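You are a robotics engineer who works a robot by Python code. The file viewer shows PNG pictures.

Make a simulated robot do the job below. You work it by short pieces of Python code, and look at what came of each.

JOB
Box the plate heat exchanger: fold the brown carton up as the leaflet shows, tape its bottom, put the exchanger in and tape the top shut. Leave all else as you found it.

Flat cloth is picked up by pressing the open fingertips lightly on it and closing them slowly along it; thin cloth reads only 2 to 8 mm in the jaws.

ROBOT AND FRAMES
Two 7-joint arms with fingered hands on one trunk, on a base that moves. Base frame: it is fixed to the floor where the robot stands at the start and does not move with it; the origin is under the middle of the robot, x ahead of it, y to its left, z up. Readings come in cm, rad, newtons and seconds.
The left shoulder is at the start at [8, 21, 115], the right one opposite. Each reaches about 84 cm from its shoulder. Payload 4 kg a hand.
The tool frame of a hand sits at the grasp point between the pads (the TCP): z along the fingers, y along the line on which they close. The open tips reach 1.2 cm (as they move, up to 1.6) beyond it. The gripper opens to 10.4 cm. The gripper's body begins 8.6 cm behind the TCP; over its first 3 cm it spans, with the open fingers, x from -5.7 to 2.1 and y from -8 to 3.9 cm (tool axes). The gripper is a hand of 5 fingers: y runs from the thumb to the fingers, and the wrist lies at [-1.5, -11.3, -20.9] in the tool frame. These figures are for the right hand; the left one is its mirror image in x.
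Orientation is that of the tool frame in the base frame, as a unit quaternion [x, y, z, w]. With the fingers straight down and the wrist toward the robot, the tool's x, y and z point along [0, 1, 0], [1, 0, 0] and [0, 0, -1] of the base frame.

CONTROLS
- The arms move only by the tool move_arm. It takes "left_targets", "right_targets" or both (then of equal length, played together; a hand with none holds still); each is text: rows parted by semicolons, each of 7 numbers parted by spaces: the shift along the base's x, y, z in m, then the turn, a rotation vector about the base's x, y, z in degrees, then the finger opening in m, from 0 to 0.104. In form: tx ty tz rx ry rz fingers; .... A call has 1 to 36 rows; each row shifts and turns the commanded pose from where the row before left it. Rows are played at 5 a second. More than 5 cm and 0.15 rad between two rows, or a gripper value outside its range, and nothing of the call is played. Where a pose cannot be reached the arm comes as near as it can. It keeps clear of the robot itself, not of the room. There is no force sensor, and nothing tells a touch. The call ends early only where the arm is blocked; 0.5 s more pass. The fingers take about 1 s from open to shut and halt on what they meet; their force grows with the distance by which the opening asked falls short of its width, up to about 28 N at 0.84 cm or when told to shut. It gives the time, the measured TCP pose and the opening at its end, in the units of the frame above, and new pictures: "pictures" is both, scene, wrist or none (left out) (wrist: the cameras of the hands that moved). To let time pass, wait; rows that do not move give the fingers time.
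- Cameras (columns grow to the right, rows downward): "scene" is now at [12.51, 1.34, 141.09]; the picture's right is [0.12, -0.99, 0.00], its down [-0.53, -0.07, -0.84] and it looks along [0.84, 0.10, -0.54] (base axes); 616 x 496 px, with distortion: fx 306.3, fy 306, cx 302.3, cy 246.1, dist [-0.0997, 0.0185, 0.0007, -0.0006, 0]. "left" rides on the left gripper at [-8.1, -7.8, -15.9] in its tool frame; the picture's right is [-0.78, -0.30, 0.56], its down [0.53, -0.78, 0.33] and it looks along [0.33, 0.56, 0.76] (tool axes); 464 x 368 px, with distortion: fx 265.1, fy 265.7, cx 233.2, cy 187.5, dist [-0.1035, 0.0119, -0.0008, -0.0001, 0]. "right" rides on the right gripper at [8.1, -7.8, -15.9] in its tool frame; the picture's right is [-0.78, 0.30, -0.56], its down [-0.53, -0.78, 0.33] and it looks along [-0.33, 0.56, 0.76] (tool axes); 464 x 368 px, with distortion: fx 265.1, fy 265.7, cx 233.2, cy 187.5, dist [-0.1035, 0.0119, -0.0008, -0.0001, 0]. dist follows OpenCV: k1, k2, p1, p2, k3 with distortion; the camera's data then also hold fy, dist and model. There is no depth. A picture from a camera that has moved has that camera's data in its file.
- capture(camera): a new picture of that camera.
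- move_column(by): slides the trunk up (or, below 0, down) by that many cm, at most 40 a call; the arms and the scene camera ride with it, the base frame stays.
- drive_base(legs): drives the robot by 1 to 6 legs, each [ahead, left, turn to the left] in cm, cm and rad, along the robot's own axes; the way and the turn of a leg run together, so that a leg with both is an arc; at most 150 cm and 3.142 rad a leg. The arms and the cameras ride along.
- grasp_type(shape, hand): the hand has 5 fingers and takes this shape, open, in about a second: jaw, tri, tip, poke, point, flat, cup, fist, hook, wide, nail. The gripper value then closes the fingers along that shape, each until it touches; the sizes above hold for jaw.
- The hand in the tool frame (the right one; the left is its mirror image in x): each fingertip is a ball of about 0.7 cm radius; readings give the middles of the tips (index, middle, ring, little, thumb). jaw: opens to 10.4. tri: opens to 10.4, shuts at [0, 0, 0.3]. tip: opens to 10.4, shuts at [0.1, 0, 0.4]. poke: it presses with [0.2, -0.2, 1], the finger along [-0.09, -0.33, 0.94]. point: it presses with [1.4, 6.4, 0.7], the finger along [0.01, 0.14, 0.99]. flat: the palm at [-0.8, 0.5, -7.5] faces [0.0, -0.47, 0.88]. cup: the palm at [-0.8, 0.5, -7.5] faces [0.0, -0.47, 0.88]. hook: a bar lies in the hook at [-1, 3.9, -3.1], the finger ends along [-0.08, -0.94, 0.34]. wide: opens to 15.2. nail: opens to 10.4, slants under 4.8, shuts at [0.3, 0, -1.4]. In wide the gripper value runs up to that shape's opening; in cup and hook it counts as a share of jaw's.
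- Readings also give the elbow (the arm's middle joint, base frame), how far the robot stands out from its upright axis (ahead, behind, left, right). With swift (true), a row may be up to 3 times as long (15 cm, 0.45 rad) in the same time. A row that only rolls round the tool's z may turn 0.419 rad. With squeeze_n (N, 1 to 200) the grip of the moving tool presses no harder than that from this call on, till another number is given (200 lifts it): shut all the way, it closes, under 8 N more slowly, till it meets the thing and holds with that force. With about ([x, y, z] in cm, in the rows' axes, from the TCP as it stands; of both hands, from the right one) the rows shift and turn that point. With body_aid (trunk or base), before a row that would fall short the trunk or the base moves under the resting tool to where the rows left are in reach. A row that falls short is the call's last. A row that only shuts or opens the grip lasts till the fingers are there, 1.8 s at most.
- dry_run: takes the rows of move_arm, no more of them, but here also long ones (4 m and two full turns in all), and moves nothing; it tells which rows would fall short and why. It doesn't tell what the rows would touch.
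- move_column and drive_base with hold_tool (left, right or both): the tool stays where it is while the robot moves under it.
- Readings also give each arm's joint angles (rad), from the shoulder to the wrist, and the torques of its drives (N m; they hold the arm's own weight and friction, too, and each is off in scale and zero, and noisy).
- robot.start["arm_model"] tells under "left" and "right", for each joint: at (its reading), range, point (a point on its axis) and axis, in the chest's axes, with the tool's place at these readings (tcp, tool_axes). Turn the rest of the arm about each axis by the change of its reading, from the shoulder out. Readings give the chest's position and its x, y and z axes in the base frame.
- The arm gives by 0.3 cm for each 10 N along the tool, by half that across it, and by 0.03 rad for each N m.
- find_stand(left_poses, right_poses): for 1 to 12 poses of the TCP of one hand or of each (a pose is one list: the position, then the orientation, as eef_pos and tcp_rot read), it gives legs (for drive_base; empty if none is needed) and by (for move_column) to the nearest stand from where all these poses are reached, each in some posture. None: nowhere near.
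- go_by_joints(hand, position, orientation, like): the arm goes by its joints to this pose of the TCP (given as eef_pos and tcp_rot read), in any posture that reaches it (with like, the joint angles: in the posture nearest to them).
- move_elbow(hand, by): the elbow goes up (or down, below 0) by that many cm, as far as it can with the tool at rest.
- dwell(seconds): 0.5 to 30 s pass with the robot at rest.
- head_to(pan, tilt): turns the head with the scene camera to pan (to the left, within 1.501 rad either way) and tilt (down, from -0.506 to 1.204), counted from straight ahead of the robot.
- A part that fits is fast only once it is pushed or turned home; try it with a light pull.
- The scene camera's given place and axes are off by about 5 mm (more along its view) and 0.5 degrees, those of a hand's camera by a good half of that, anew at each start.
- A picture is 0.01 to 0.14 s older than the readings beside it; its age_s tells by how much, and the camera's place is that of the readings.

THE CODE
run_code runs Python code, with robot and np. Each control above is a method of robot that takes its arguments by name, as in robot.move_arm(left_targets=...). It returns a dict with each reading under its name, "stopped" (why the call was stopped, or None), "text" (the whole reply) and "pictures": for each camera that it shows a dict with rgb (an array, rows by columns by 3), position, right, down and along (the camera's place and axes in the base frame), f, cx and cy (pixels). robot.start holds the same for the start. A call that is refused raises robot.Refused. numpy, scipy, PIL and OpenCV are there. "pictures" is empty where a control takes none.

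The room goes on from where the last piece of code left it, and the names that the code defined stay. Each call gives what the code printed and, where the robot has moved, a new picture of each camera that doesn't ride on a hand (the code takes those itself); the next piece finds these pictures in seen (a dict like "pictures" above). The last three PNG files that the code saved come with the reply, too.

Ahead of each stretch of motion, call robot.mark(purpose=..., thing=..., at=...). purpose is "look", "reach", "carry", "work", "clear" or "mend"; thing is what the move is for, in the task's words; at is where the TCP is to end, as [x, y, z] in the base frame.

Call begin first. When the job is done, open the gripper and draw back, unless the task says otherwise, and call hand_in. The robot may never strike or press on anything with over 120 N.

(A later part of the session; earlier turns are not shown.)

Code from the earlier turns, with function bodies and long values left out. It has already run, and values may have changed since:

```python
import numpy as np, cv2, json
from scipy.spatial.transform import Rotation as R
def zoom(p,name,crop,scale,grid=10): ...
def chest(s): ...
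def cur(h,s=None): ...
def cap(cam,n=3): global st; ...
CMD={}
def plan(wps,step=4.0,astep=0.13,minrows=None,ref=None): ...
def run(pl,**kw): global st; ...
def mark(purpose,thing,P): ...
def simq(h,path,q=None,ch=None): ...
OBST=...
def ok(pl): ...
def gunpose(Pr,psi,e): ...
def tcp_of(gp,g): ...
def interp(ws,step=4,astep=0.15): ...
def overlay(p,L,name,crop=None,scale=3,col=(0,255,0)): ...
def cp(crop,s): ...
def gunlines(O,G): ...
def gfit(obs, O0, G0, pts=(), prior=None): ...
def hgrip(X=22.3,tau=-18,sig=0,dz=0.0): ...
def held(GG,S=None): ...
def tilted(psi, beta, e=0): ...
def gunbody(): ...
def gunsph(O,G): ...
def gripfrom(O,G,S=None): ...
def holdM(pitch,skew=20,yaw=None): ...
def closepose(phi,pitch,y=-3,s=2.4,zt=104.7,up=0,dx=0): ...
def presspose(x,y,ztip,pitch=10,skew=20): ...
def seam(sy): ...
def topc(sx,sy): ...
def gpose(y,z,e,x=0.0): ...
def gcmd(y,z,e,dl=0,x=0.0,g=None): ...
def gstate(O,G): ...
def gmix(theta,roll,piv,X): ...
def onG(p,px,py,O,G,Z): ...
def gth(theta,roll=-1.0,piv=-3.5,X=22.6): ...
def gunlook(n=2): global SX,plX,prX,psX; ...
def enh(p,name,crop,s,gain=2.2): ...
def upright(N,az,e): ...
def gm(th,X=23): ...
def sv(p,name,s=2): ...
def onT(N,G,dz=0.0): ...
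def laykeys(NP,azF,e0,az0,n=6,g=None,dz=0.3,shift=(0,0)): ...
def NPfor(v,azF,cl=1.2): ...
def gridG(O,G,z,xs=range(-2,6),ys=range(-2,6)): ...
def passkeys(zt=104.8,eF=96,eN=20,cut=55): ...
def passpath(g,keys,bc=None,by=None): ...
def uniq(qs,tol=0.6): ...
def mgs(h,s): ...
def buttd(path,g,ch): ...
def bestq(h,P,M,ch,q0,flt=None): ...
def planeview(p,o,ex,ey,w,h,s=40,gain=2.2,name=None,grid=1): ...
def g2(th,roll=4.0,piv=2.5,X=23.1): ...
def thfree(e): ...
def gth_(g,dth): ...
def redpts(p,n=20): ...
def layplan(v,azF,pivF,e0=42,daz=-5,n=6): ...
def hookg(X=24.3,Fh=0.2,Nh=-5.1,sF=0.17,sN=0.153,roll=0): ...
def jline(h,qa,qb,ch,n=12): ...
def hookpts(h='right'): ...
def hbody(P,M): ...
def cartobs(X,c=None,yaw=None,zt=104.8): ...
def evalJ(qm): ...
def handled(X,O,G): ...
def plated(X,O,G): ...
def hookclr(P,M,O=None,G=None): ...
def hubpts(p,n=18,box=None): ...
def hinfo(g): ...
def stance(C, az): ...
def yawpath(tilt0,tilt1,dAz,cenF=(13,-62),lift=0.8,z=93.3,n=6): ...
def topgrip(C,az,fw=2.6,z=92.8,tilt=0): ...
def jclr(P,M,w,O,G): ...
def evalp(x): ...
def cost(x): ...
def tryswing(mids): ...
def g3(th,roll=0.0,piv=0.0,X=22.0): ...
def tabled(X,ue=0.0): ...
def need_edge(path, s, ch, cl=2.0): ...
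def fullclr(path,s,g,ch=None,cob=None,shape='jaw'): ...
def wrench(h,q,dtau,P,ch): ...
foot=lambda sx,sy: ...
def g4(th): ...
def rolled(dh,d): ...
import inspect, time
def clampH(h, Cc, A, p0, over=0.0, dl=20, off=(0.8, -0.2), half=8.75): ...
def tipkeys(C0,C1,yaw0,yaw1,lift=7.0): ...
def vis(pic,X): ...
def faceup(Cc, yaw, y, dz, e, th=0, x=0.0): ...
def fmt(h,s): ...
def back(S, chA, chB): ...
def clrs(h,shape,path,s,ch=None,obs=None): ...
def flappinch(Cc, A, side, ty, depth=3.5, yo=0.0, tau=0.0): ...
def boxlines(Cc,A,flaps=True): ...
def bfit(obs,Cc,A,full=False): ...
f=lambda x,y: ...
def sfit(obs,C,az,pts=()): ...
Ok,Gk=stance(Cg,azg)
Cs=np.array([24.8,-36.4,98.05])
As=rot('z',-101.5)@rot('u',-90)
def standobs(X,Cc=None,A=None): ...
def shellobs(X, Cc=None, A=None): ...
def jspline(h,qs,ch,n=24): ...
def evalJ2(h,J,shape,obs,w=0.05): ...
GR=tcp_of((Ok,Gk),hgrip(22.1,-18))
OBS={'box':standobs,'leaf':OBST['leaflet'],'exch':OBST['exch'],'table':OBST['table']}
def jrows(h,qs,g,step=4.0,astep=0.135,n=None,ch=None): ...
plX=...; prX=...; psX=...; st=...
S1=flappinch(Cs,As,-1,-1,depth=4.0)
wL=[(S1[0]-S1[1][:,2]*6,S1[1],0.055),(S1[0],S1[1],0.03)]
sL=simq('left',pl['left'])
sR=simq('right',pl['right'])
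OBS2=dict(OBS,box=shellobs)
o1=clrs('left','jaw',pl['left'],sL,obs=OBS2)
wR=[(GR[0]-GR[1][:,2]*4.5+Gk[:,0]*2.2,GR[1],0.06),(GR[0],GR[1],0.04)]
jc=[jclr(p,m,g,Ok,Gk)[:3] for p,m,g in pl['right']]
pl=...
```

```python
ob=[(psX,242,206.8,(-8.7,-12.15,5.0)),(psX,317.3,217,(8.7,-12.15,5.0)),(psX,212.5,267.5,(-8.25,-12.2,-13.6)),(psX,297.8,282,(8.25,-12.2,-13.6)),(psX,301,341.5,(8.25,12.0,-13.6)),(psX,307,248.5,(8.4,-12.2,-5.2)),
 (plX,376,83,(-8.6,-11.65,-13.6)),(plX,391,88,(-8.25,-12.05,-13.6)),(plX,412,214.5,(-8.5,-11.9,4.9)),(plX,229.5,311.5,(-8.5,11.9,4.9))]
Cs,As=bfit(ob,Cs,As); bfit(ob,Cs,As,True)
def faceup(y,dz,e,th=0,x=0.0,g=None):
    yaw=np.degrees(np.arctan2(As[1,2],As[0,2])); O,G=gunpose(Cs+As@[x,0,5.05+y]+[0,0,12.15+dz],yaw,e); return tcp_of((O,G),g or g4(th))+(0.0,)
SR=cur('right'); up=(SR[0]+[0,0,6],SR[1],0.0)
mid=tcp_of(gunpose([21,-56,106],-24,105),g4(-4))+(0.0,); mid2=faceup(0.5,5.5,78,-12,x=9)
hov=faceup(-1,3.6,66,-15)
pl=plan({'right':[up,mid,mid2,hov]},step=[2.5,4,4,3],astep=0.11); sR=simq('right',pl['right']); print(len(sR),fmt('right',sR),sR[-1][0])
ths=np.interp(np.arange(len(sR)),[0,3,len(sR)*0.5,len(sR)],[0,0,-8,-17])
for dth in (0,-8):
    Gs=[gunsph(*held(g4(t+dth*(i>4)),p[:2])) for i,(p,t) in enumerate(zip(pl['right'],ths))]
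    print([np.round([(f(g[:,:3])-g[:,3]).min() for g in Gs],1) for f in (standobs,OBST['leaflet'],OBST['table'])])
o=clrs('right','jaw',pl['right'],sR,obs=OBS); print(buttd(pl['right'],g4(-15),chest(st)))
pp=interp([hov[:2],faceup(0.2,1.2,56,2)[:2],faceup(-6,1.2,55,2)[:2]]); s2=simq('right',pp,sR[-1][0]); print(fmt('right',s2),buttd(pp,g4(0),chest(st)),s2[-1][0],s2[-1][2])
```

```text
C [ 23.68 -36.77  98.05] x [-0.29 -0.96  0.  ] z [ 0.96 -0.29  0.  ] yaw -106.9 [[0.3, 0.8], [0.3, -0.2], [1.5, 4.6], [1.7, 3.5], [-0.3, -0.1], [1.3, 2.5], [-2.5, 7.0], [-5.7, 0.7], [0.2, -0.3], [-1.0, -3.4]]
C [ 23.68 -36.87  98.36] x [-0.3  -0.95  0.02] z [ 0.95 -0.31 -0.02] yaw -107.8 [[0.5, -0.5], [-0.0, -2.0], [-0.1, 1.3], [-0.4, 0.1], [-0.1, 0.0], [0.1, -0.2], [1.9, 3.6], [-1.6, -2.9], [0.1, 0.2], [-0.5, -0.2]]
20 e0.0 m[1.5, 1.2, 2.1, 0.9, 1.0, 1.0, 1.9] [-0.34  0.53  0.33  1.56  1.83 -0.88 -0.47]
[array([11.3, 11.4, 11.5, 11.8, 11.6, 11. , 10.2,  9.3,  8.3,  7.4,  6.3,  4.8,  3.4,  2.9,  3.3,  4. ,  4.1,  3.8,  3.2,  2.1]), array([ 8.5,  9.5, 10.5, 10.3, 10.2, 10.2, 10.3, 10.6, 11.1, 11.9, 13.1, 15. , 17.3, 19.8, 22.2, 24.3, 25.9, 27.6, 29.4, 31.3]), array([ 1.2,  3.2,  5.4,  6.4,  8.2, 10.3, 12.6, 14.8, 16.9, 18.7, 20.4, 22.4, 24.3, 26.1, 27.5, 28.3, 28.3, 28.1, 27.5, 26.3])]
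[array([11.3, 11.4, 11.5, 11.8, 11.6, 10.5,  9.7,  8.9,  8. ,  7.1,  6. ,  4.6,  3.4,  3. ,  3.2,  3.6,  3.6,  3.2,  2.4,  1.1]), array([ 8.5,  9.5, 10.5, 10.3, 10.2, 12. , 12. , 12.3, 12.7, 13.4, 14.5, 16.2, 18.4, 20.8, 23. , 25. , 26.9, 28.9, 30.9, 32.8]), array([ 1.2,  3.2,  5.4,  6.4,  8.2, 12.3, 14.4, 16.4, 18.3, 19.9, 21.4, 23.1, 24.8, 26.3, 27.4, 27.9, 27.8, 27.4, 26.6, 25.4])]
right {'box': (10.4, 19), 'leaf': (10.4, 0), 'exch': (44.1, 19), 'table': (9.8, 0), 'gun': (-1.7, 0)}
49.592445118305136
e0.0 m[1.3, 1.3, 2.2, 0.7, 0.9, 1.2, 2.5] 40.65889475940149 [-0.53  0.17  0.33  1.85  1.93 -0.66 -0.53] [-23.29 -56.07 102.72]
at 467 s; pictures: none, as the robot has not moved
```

```python
mark('carry','tape gun',hov[0])
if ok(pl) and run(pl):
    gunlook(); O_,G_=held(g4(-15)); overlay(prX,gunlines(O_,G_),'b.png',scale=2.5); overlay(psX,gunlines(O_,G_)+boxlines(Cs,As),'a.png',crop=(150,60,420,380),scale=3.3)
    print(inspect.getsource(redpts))
```

```text
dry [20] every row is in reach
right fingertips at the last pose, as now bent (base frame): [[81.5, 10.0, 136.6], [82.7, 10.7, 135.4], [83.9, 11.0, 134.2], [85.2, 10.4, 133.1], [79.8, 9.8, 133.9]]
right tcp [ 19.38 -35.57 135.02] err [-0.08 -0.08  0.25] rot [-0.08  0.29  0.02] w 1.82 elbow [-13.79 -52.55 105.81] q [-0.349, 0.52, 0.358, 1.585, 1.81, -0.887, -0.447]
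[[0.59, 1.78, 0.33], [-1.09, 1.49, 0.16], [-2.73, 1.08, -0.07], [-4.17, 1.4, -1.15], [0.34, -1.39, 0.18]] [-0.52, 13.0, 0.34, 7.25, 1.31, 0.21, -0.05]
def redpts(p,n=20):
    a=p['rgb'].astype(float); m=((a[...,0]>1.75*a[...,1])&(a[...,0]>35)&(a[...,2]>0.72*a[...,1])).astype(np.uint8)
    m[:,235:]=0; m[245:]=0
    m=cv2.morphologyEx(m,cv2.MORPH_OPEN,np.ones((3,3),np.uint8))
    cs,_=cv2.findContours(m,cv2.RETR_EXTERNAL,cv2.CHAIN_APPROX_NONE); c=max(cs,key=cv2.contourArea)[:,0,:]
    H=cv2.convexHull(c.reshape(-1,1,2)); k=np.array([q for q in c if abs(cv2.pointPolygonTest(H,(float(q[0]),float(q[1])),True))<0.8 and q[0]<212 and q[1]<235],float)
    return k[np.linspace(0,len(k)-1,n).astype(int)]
at 472 s; pictures: scene, b.png, a.png
```

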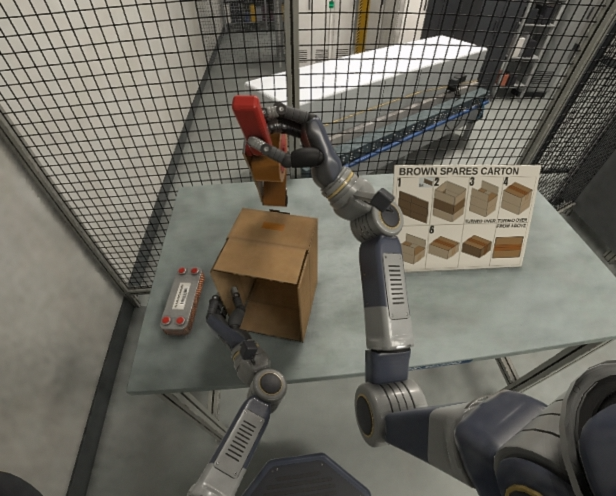

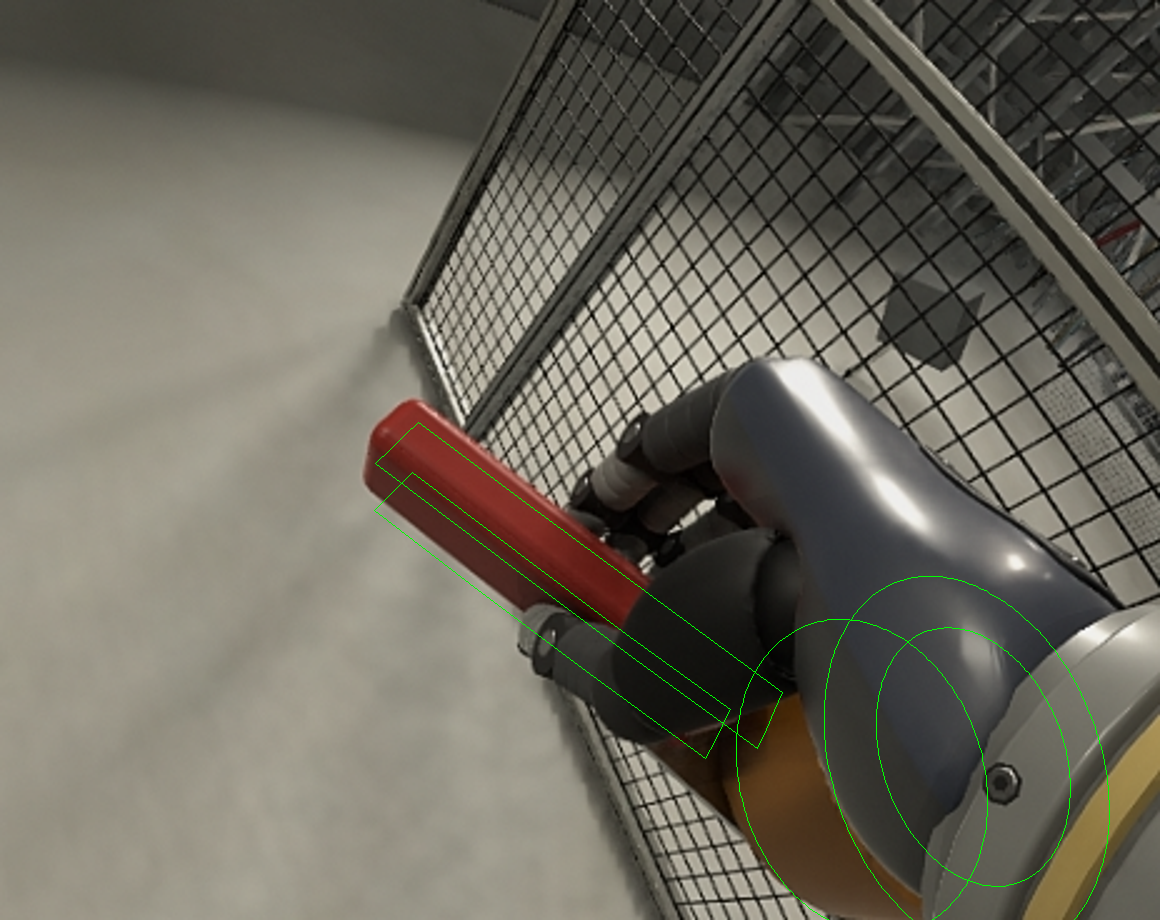

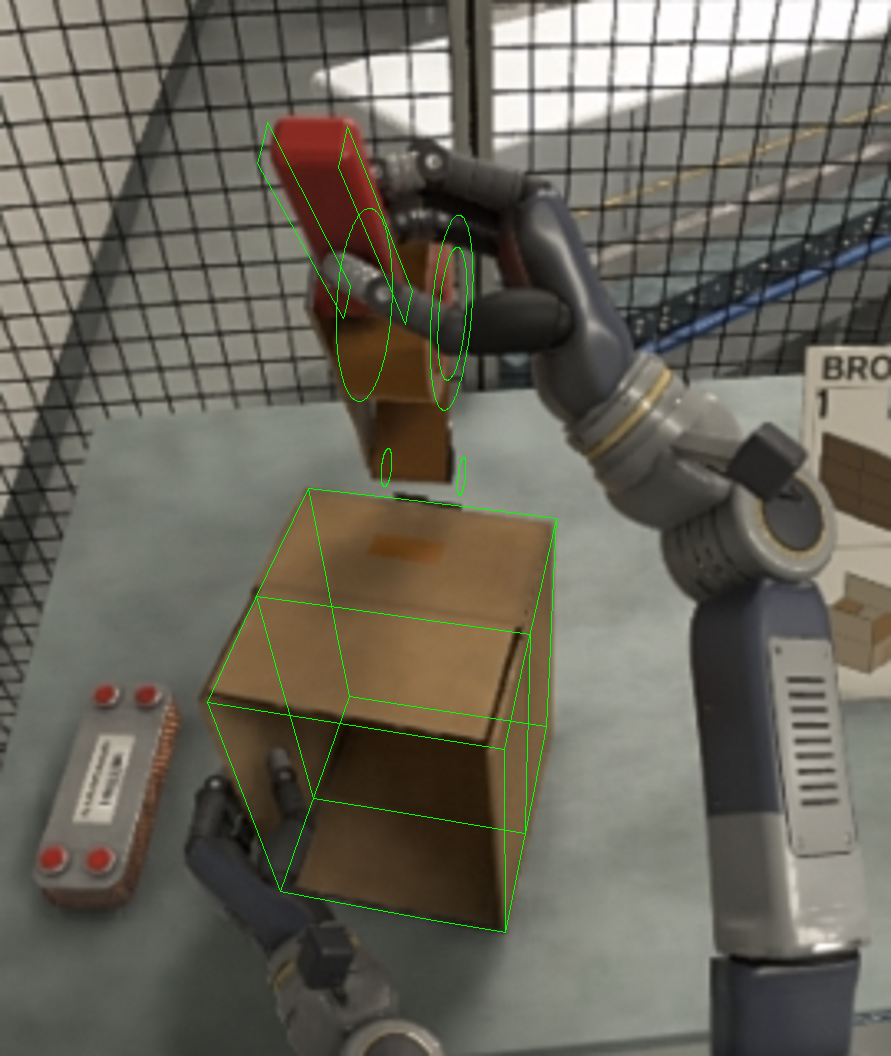

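```python
zoom(psX,'a.png',(222,85,312,215),8)
```

```text
at 472 s; pictures: a.png
```

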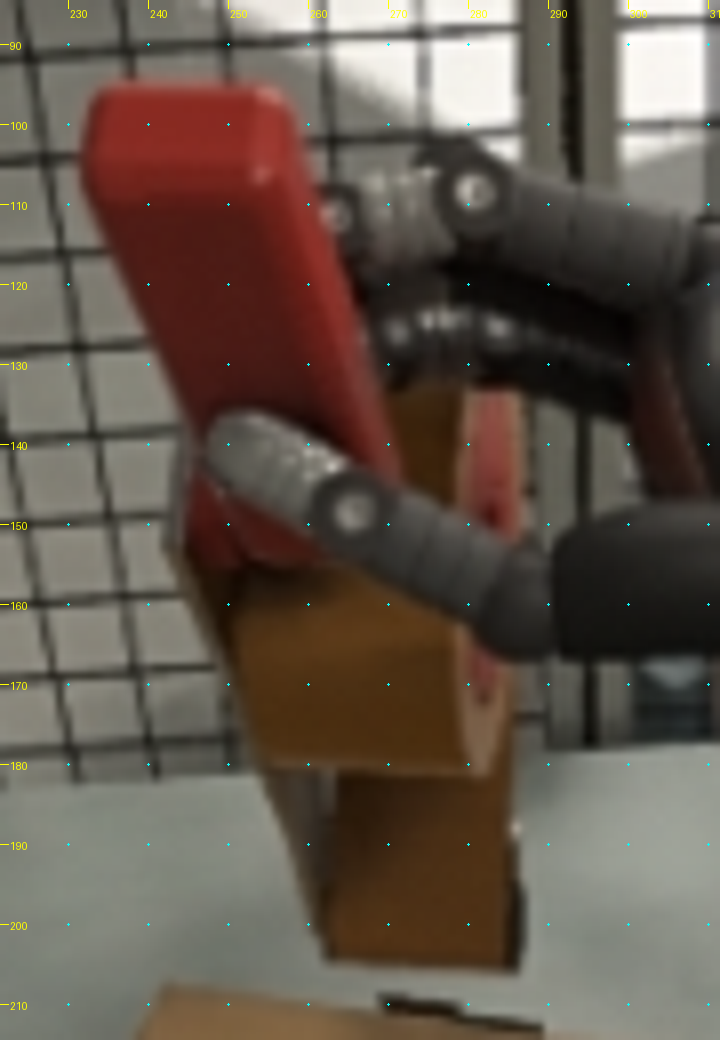

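```python
ob=[(prX,'handle',redpts(prX)),(psX,'handle',[(236,95.2),(245,95),(254,95),(232,104),(233.5,111),(241,126),(259,100),(264,117),(270,137)]),
    (psX,'roller',[(263,204.8),(275,205.4),(285.5,206),(287,199)]),(psX,'roll',[(256,180.3),(268,180.8),(280,181.5),(286.3,155),(286.5,142)])]
Oh,Gh=gfit(ob,*held(g4(-15))); gH=gripfrom(Oh,Gh)
print('roller in carton',((Oh-Cs)@As).round(2),'Z in carton',(Gh[:,2]@As).round(3),'e',np.degrees(np.arcsin(Gh[2,0])))
overlay(psX,gunlines(Oh,Gh),'a.png',crop=(222,85,312,215),scale=8)
```

```text
O [ 27.48 -37.13 114.61] X [-0.39  0.07  0.92] Y [ 0.9 -0.2  0.4] rms 0.91 max 2.2
grip [22.   0.6  0.2] rot vs nominal [ -1.5  -3.5 -15.2]
roller in carton [ -0.76 -16.56   3.73] Z in carton [-1.   -0.02 -0.08] e 66.43414004202208
at 472 s; pictures: a.png
```

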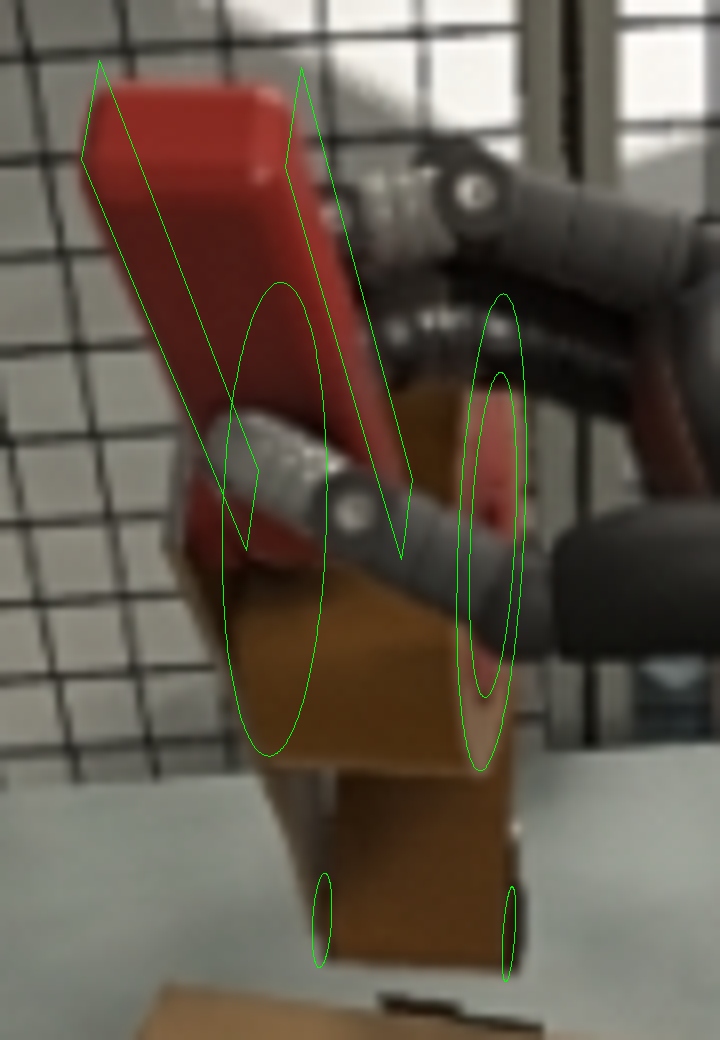

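```python
def g5(th,ro=-1.5,pv=-3.5,p=(22.0,0.6,0.2)): return np.array(p),R.from_rotvec(np.radians([ro,pv,th])).as_matrix()@hgrip(22.4,-18)[1]
fu=lambda y,dz,e,th,x=0.0: faceup(y,dz,e,x=x,g=g5(th))
K=[fu(-0.5,1.4,63,-15),fu(-0.5,1.2,57,2),fu(-5.3,1.2,55,2)]
mark('work','tape gun',K[-1][0])
pl=plan({'right':K},step=[1.5,1.5,1.0],astep=0.07); print(len(pl['right']))
if ok(pl) and run(pl):
    gunlook(); zoom(psX,'a.png',(200,90,340,300),5)
```

```text
12
dry [12] every row is in reach
right fingertips at the last pose, as now bent (base frame): [[73.8, 9.7, 131.5], [74.7, 10.1, 130.1], [75.4, 10.2, 128.6], [76.8, 9.6, 127.5], [71.6, 9.5, 129.3]]
right tcp [ 11.6  -33.06 130.02] err [-0.3  -0.08  0.25] rot [-0.25 -1.02  0.45] w 1.7 elbow [-23.87 -56.01 102.76] q [-0.569, 0.145, 0.353, 1.876, 1.934, -0.593, -0.602]
[[0.59, 1.4, 0.31], [-1.14, 1.62, 0.33], [-2.73, 1.7, 0.12], [-4.23, 1.76, -1.14], [-0.45, -1.55, 0.2]] [0.07, 5.95, 1.15, 4.84, 0.49, 0.14, 0.19]
at 475 s; pictures: scene, a.png
```

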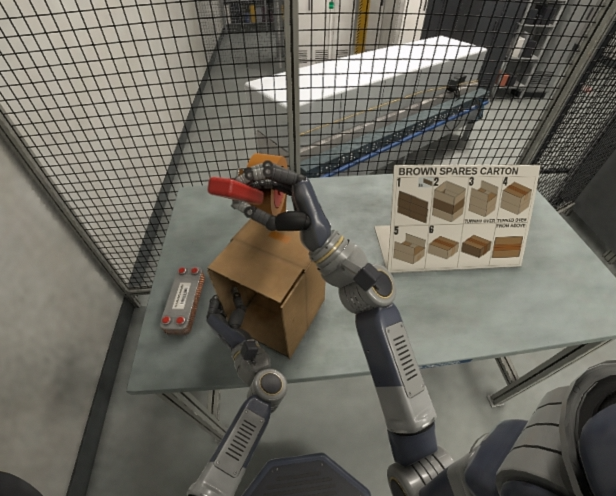

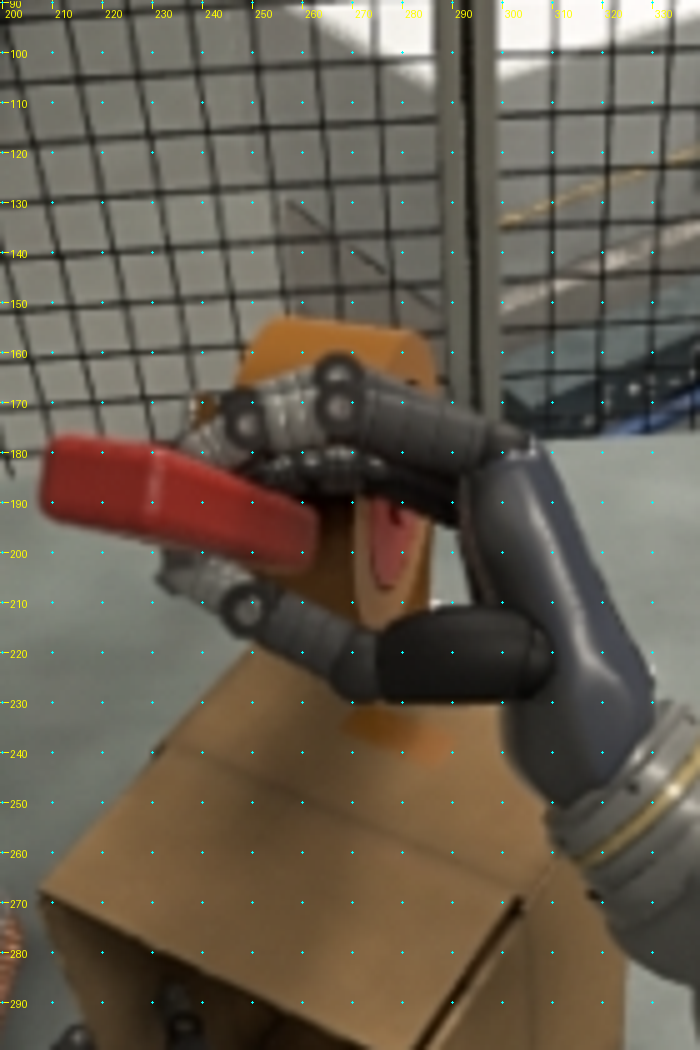

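```python
zoom(psX,'a.png',(200,205,335,365),6); zoom(plX,'b.png',(0,0,464,368),2.5,20); enh(prX,'c.png',(0,0,464,368),2.2,1.5)
```

```text
at 475 s; pictures: a.png, b.png, c.png
```

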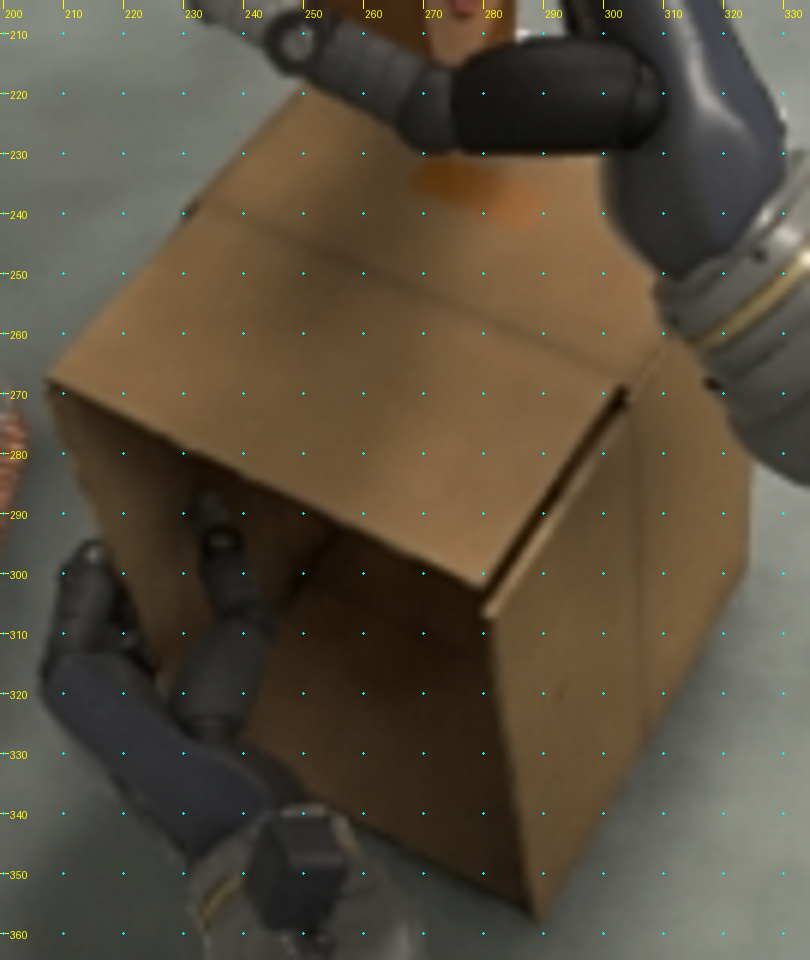

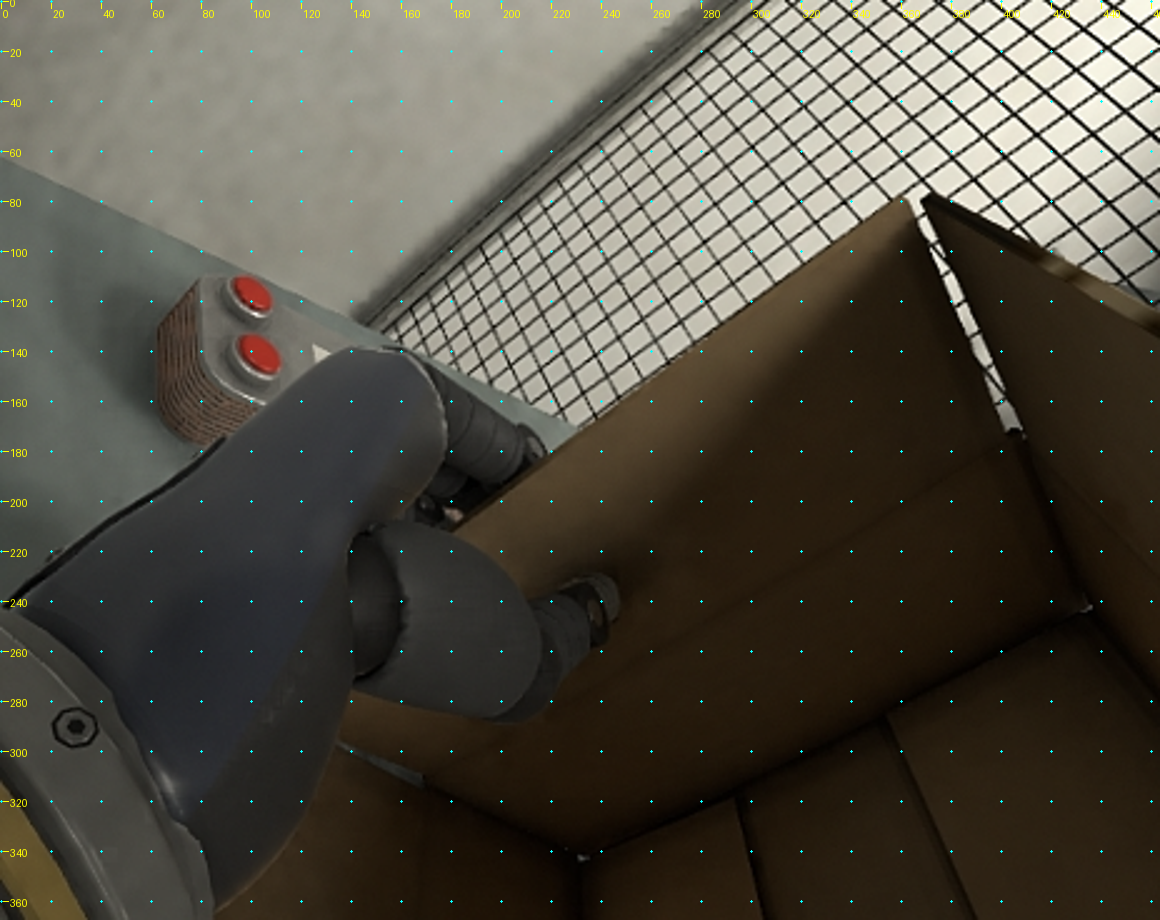

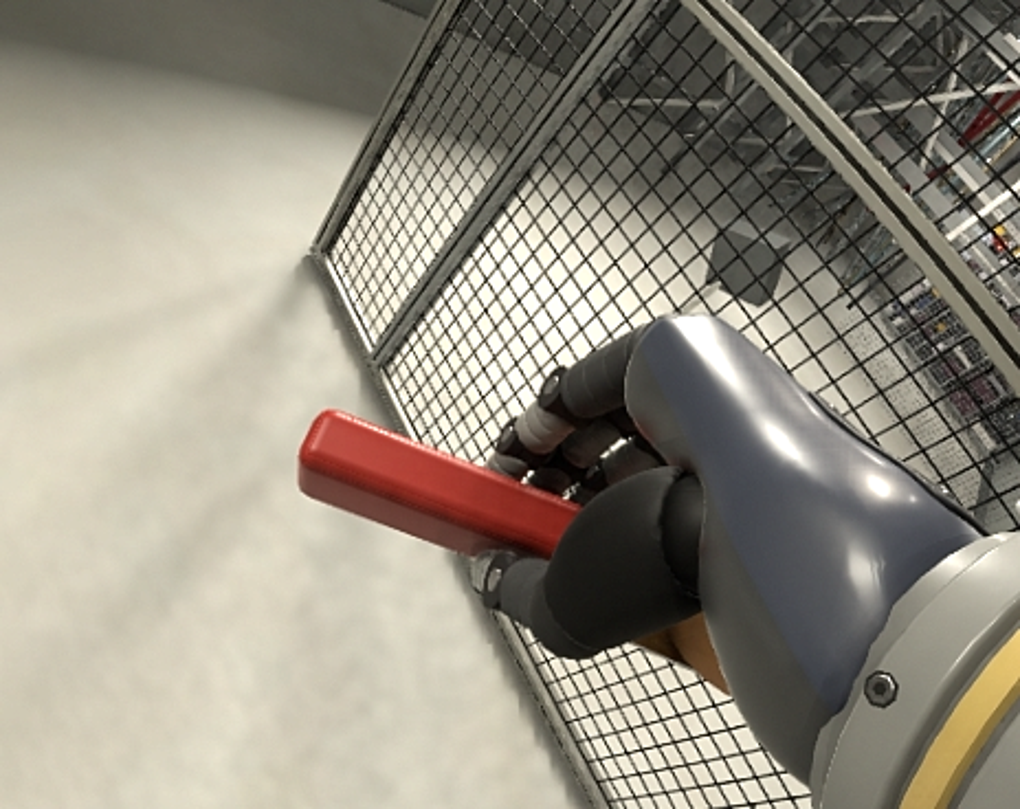

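```python
ob=[(psX,207.5,267,(-8.25,-12.2,-13.6)),(psX,280.3,302,(8.25,-12.2,-13.6)),(psX,303,269,(8.4,-12.2,-5.2)),(psX,289,358,(8.6,11.9,-13.6)),(psX,324,299,(8.7,12.05,5.0)),(psX,232.5,237.5,(-8.4,-12.2,-5.2)),
 (plX,369,78,(-8.25,-12.05,-13.6)),(plX,434,242,(-8.5,-11.9,4.9)),(plX,232.5,342,(-8.5,11.9,4.9)),(plX,406,173,(-8.4,-11.9,-5.2))]
Cs2,As2=bfit(ob,Cs,As); Cf,Af=bfit(ob,Cs2,As2,True)
ob=[(prX,'handle',redpts(prX)),(psX,'handle',[(212,176.5),(222,177.5),(232,179),(207.5,186),(209,193),(222,196.5),(245,201),(248,185)]),(psX,'roll',[(257,152.8),(268,154),(279,155.3),(286,166),(286,185),(248,163)])]
Oh,Gh=gfit(ob,*held(g5(2))); gripfrom(Oh,Gh)
print('roller in carton',((Oh-Cf)@Af).round(2),'Z in carton',(Gh[:,2]@Af).round(3),'e',np.degrees(np.arcsin(Gh[2,0])))
print(st['left_fingertips'],cur('left')[0],np.degrees(R.from_matrix(cur('left')[1]@CMD['left'][1].T).as_rotvec()),cur('left')[0]-CMD['left'][0])
```

```text
C [ 20.67 -37.92  98.05] x [-0.56 -0.83  0.  ] z [ 0.83 -0.56  0.  ] yaw -124.2 [[-0.4, 1.6], [0.7, 2.0], [1.2, 1.1], [-0.7, -0.7], [-1.1, -1.1], [-0.0, 2.3], [-4.8, 0.2], [-0.7, 3.2], [0.7, -2.2], [-0.2, 4.2]]
C [ 20.57 -37.96  98.33] x [-0.56 -0.83  0.02] z [ 0.83 -0.56 -0.01] yaw -124.2 [[-1.1, 0.0], [-0.1, -0.5], [0.7, -1.1], [-0.1, -0.4], [-0.3, -0.8], [-0.5, 1.2], [-0.8, -2.4], [-0.7, 2.3], [0.4, -0.2], [1.4, 2.5]]
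O [ 25.15 -33.77 112.57] X [-0.62  0.05  0.79] Y [ 0.63 -0.56  0.53] rms 2.5 max 8.8
grip [22.1   0.37 -0.34] rot vs nominal [ 19.8 -11.    1.5]
roller in carton [ -5.77 -14.37   1.26] Z in carton [-0.94 -0.33 -0.08] e 51.75742555125539
[[-0.47, 0.94, 0.29], [1.07, 0.87, 0.2], [2.77, 0.98, 0.2], [4.46, 1.21, -1.13], [0.02, -0.33, 0.09]] [ 17.14 -26.17  97.92] [ 0.53 -0.49 -0.26] [ 0.03 -0.11 -0.13]
at 475 s; pictures: none, as the robot has not moved
```

```python
O_,G_=held(g5(2)); print('roller in carton',((O_-Cf)@Af).round(2))
Oh,Gh=gfit(ob[:2],O_,G_,prior=0.3); gripfrom(Oh,Gh); print('roller in carton',((Oh-Cf)@Af).round(2),'Z in carton',(Gh[:,2]@Af).round(3),'e',np.degrees(np.arcsin(Gh[2,0])))
overlay(psX,gunlines(Oh,Gh)+boxlines(Cs2,As2),'a.png',crop=(195,135,335,310),scale=6); overlay(prX,gunlines(Oh,Gh),'b.png',scale=2)
```

```text
roller in carton [ -2.38 -13.61   1.59]
O [ 25.79 -32.99 113.11] X [-0.64  0.03  0.77] Y [ 0.63 -0.56  0.54] rms 2.32 max 8.6
grip [22.06  0.32 -0.53] rot vs nominal [ 19.4 -13.3   2.5]
roller in carton [ -6.77 -14.93   1.34] Z in carton [-0.93 -0.36 -0.1 ] e 50.04653944256243
at 475 s; pictures: a.png, b.png
```

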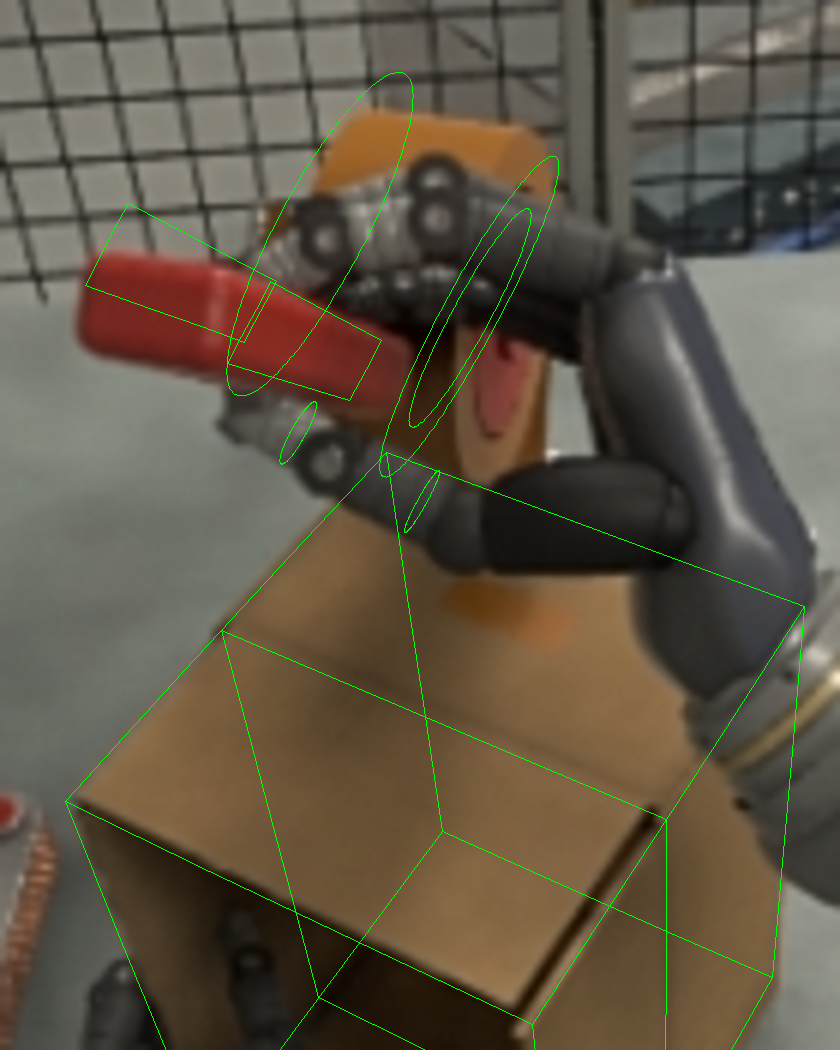

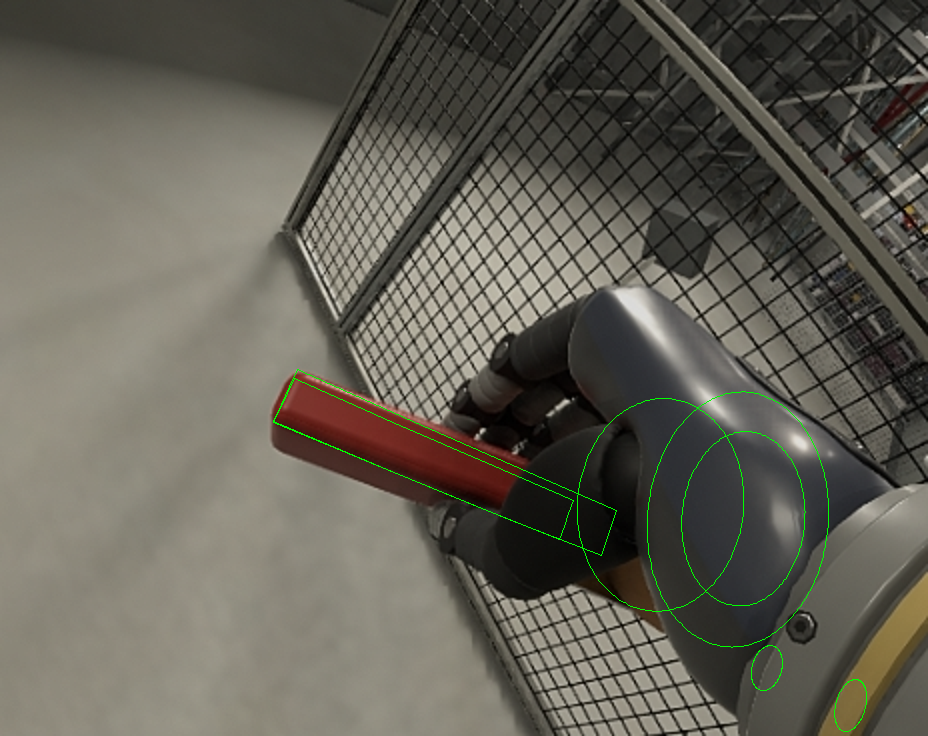

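```python
c_=cp((0,0),2)
ob[0]=(prX,'handle',[c_(*p) for p in ((301,370),(350,389),(400,409),(440,426),(283,388),(272,415),(273,441),(290,456),(350,478),(420,501))])
Oh,Gh=gfit(ob,O_,G_,prior=0.2); gripfrom(Oh,Gh); print('roller in carton',((Oh-Cf)@Af).round(2),'Z in carton',(Gh[:,2]@Af).round(3),'e',np.degrees(np.arcsin(Gh[2,0])))
overlay(psX,gunlines(Oh,Gh)+boxlines(Cs2,As2),'a.png',crop=(195,135,335,310),scale=6)
```

```text
O [ 23.95 -36.87 112.02] X [-0.58  0.17  0.8 ] Y [ 0.75 -0.27  0.61] rms 0.92 max 2.5
grip [22.15  0.63  0.21] rot vs nominal [ 1.  -3.6  3.2]
roller in carton [ -2.55 -13.76   2.01] Z in carton [-0.96 -0.04 -0.27] e 52.687929298433716
at 475 s; pictures: a.png
```

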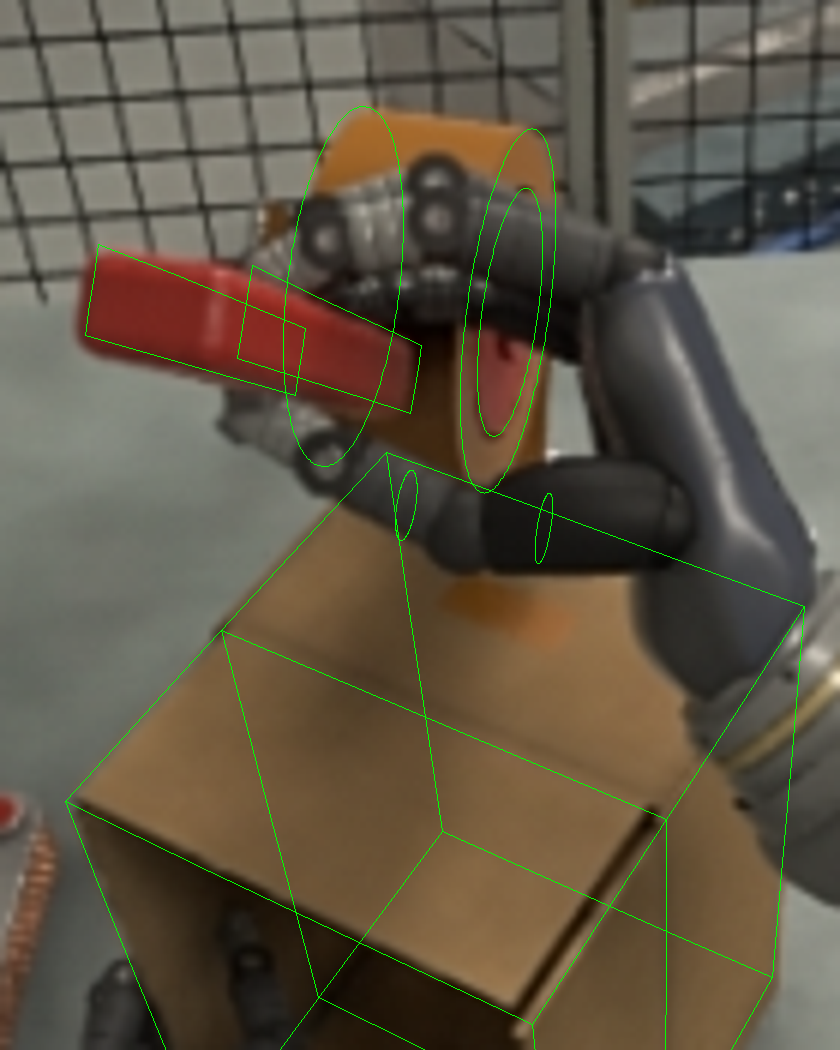

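```python
K=[fu(-4.5,1.5,60,-13,x=0.3),fu(-2.5,4.2,67,-15,x=0.3)]
mark('mend','tape gun',K[-1][0])
pl=plan({'right':K},step=[1.8,2],astep=0.08); print(len(pl['right']))
if run(pl):
    gunlook(); zoom(psX,'a.png',(200,150,335,365),5); zoom(plX,'b.png',(0,0,464,368),2.5,20)
```

```text
6
right tcp [ 18.38 -35.26 135.03] err [-0.01  0.01  0.14] rot [-0.29  0.16  0.09] w 1.74 elbow [-15.39 -52.75 105.1 ] q [-0.382, 0.461, 0.349, 1.696, 1.723, -0.778, -0.398]
[[0.61, 1.91, 0.41], [-1.08, 1.27, 0.22], [-2.71, 0.96, -0.07], [-4.16, 1.26, -1.24], [0.84, -1.38, 0.26]] [-0.74, 11.74, 0.43, 7.5, 1.11, 0.51, 0.03]
at 477 s; pictures: scene, a.png, b.png
```

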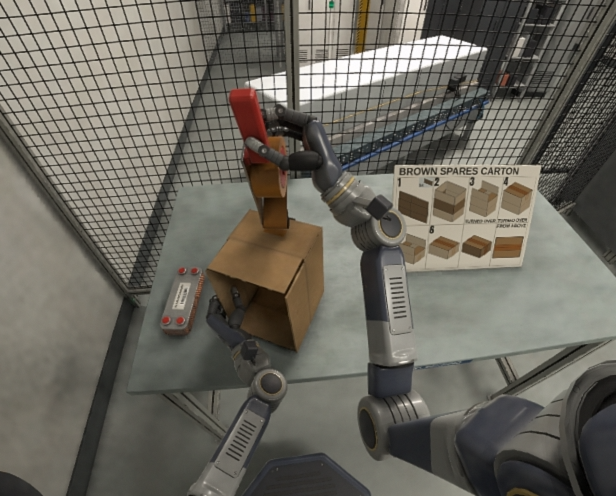

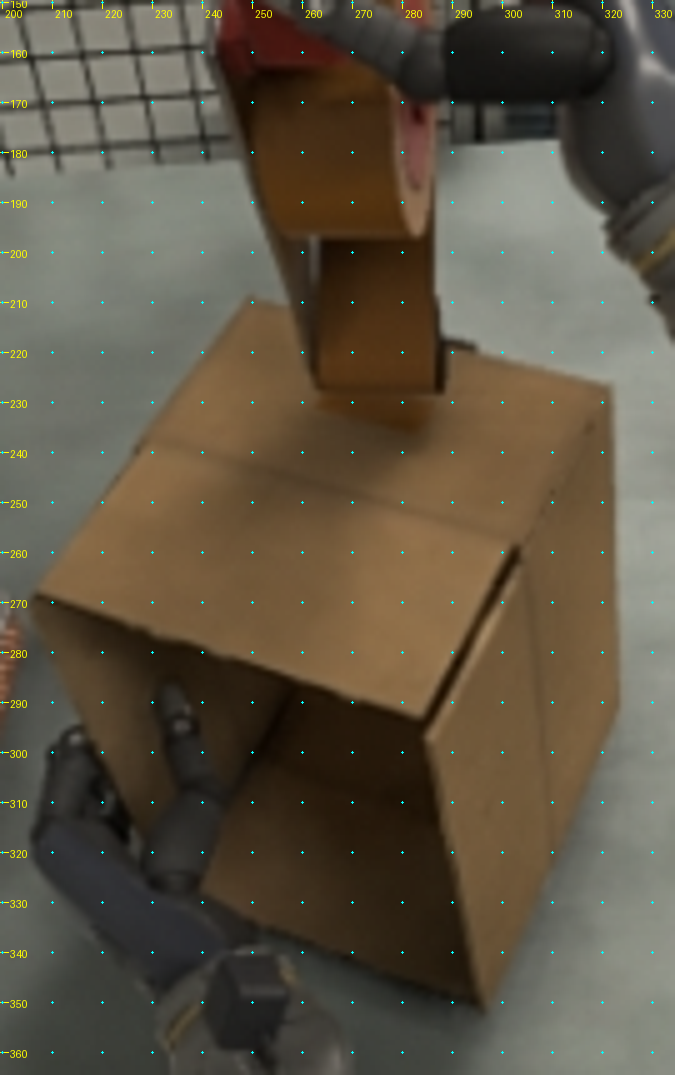

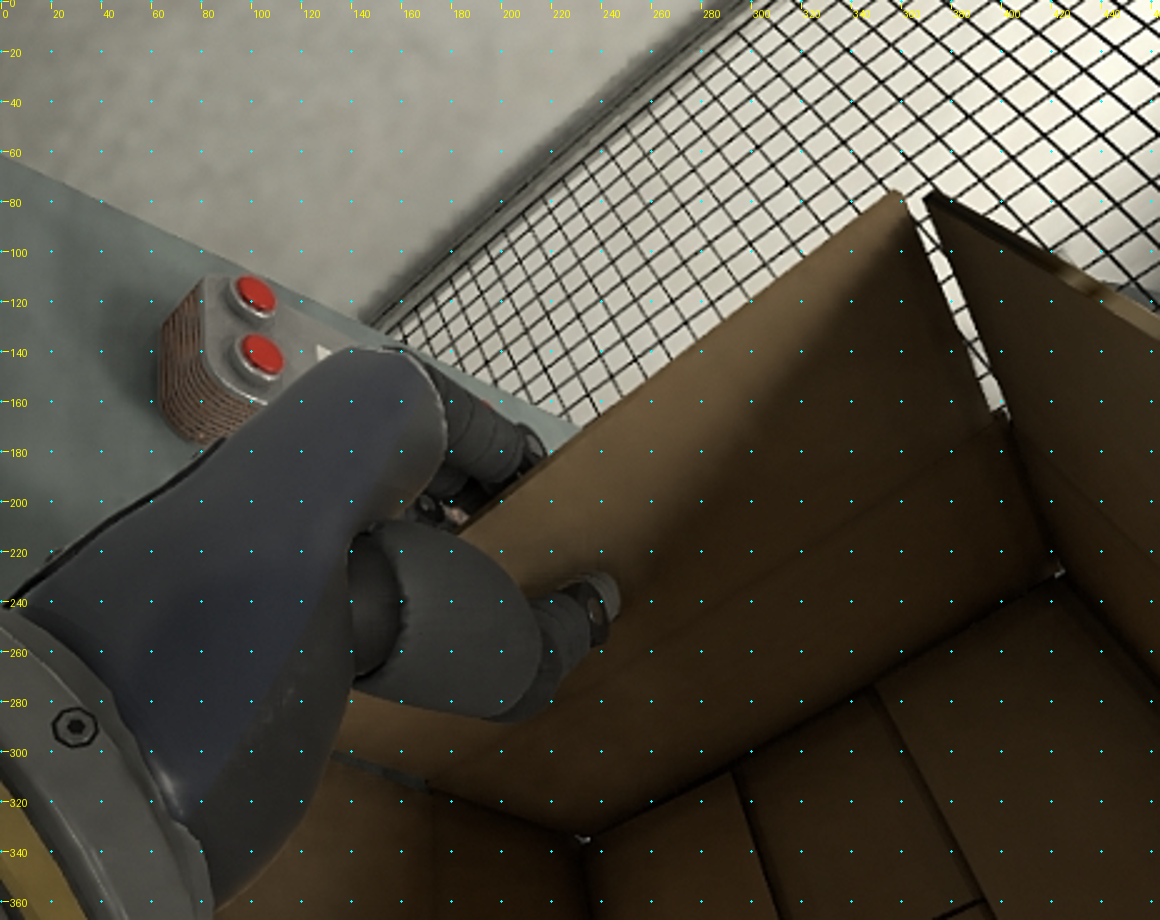

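```python
ob=[(psX,206.5,268,(-8.25,-12.2,-13.6)),(psX,284.7,293,(8.25,-12.2,-13.6)),(psX,302.5,258.5,(8.4,-12.2,-5.2)),(psX,296.5,352,(8.6,11.9,-13.6)),(psX,323.5,291,(8.7,12.05,5.0)),(psX,228.5,237,(-8.4,-12.2,-5.2)),(psX,249,208.8,(-8.7,-12.15,5.0)),(psX,322,226.5,(8.7,-12.15,5.0)),
 (plX,370,77,(-8.25,-12.05,-13.6)),(plX,423.5,228.5,(-8.5,-11.9,4.9)),(plX,233,335,(-8.5,11.9,4.9)),(plX,401,165,(-8.4,-11.9,-5.2))]
Cs,As=bfit(ob,Cs2,As2); Cf,Af=bfit(ob,Cs,As,True)
ps6=cap('scene',8)
planeview(ps6,Cf+Af@[-9,-12.15,7],Af[:,0],-Af[:,2],18,13,s=55,gain=1.7,name='a.png')
zoom(ps6,'b.png',(225,80,315,240),6)
```

```text
C [ 22.15 -37.01  98.05] x [-0.46 -0.89  0.  ] z [ 0.89 -0.46  0.  ] yaw -117.5 [[0.4, 1.6], [1.4, 3.6], [1.5, 3.6], [-4.5, -1.0], [-5.1, -0.9], [-0.1, 2.2], [1.1, -0.5], [0.5, 1.2], [-6.0, 1.8], [-2.6, 1.3], [-1.7, -11.4], [-2.2, 5.5]]
C [ 21.67 -37.56  98.8 ] x [-0.47 -0.88  0.06] z [ 0.88 -0.47 -0.01] yaw -118.0 [[-0.6, 0.1], [-0.1, -0.3], [0.8, -0.3], [-0.1, -0.1], [-0.2, -0.7], [-0.5, 1.1], [1.2, -1.0], [0.6, -2.5], [-1.0, -2.9], [-0.6, 0.9], [0.0, -0.3], [1.0, 3.3]]
at 477 s; pictures: a.png, b.png
```

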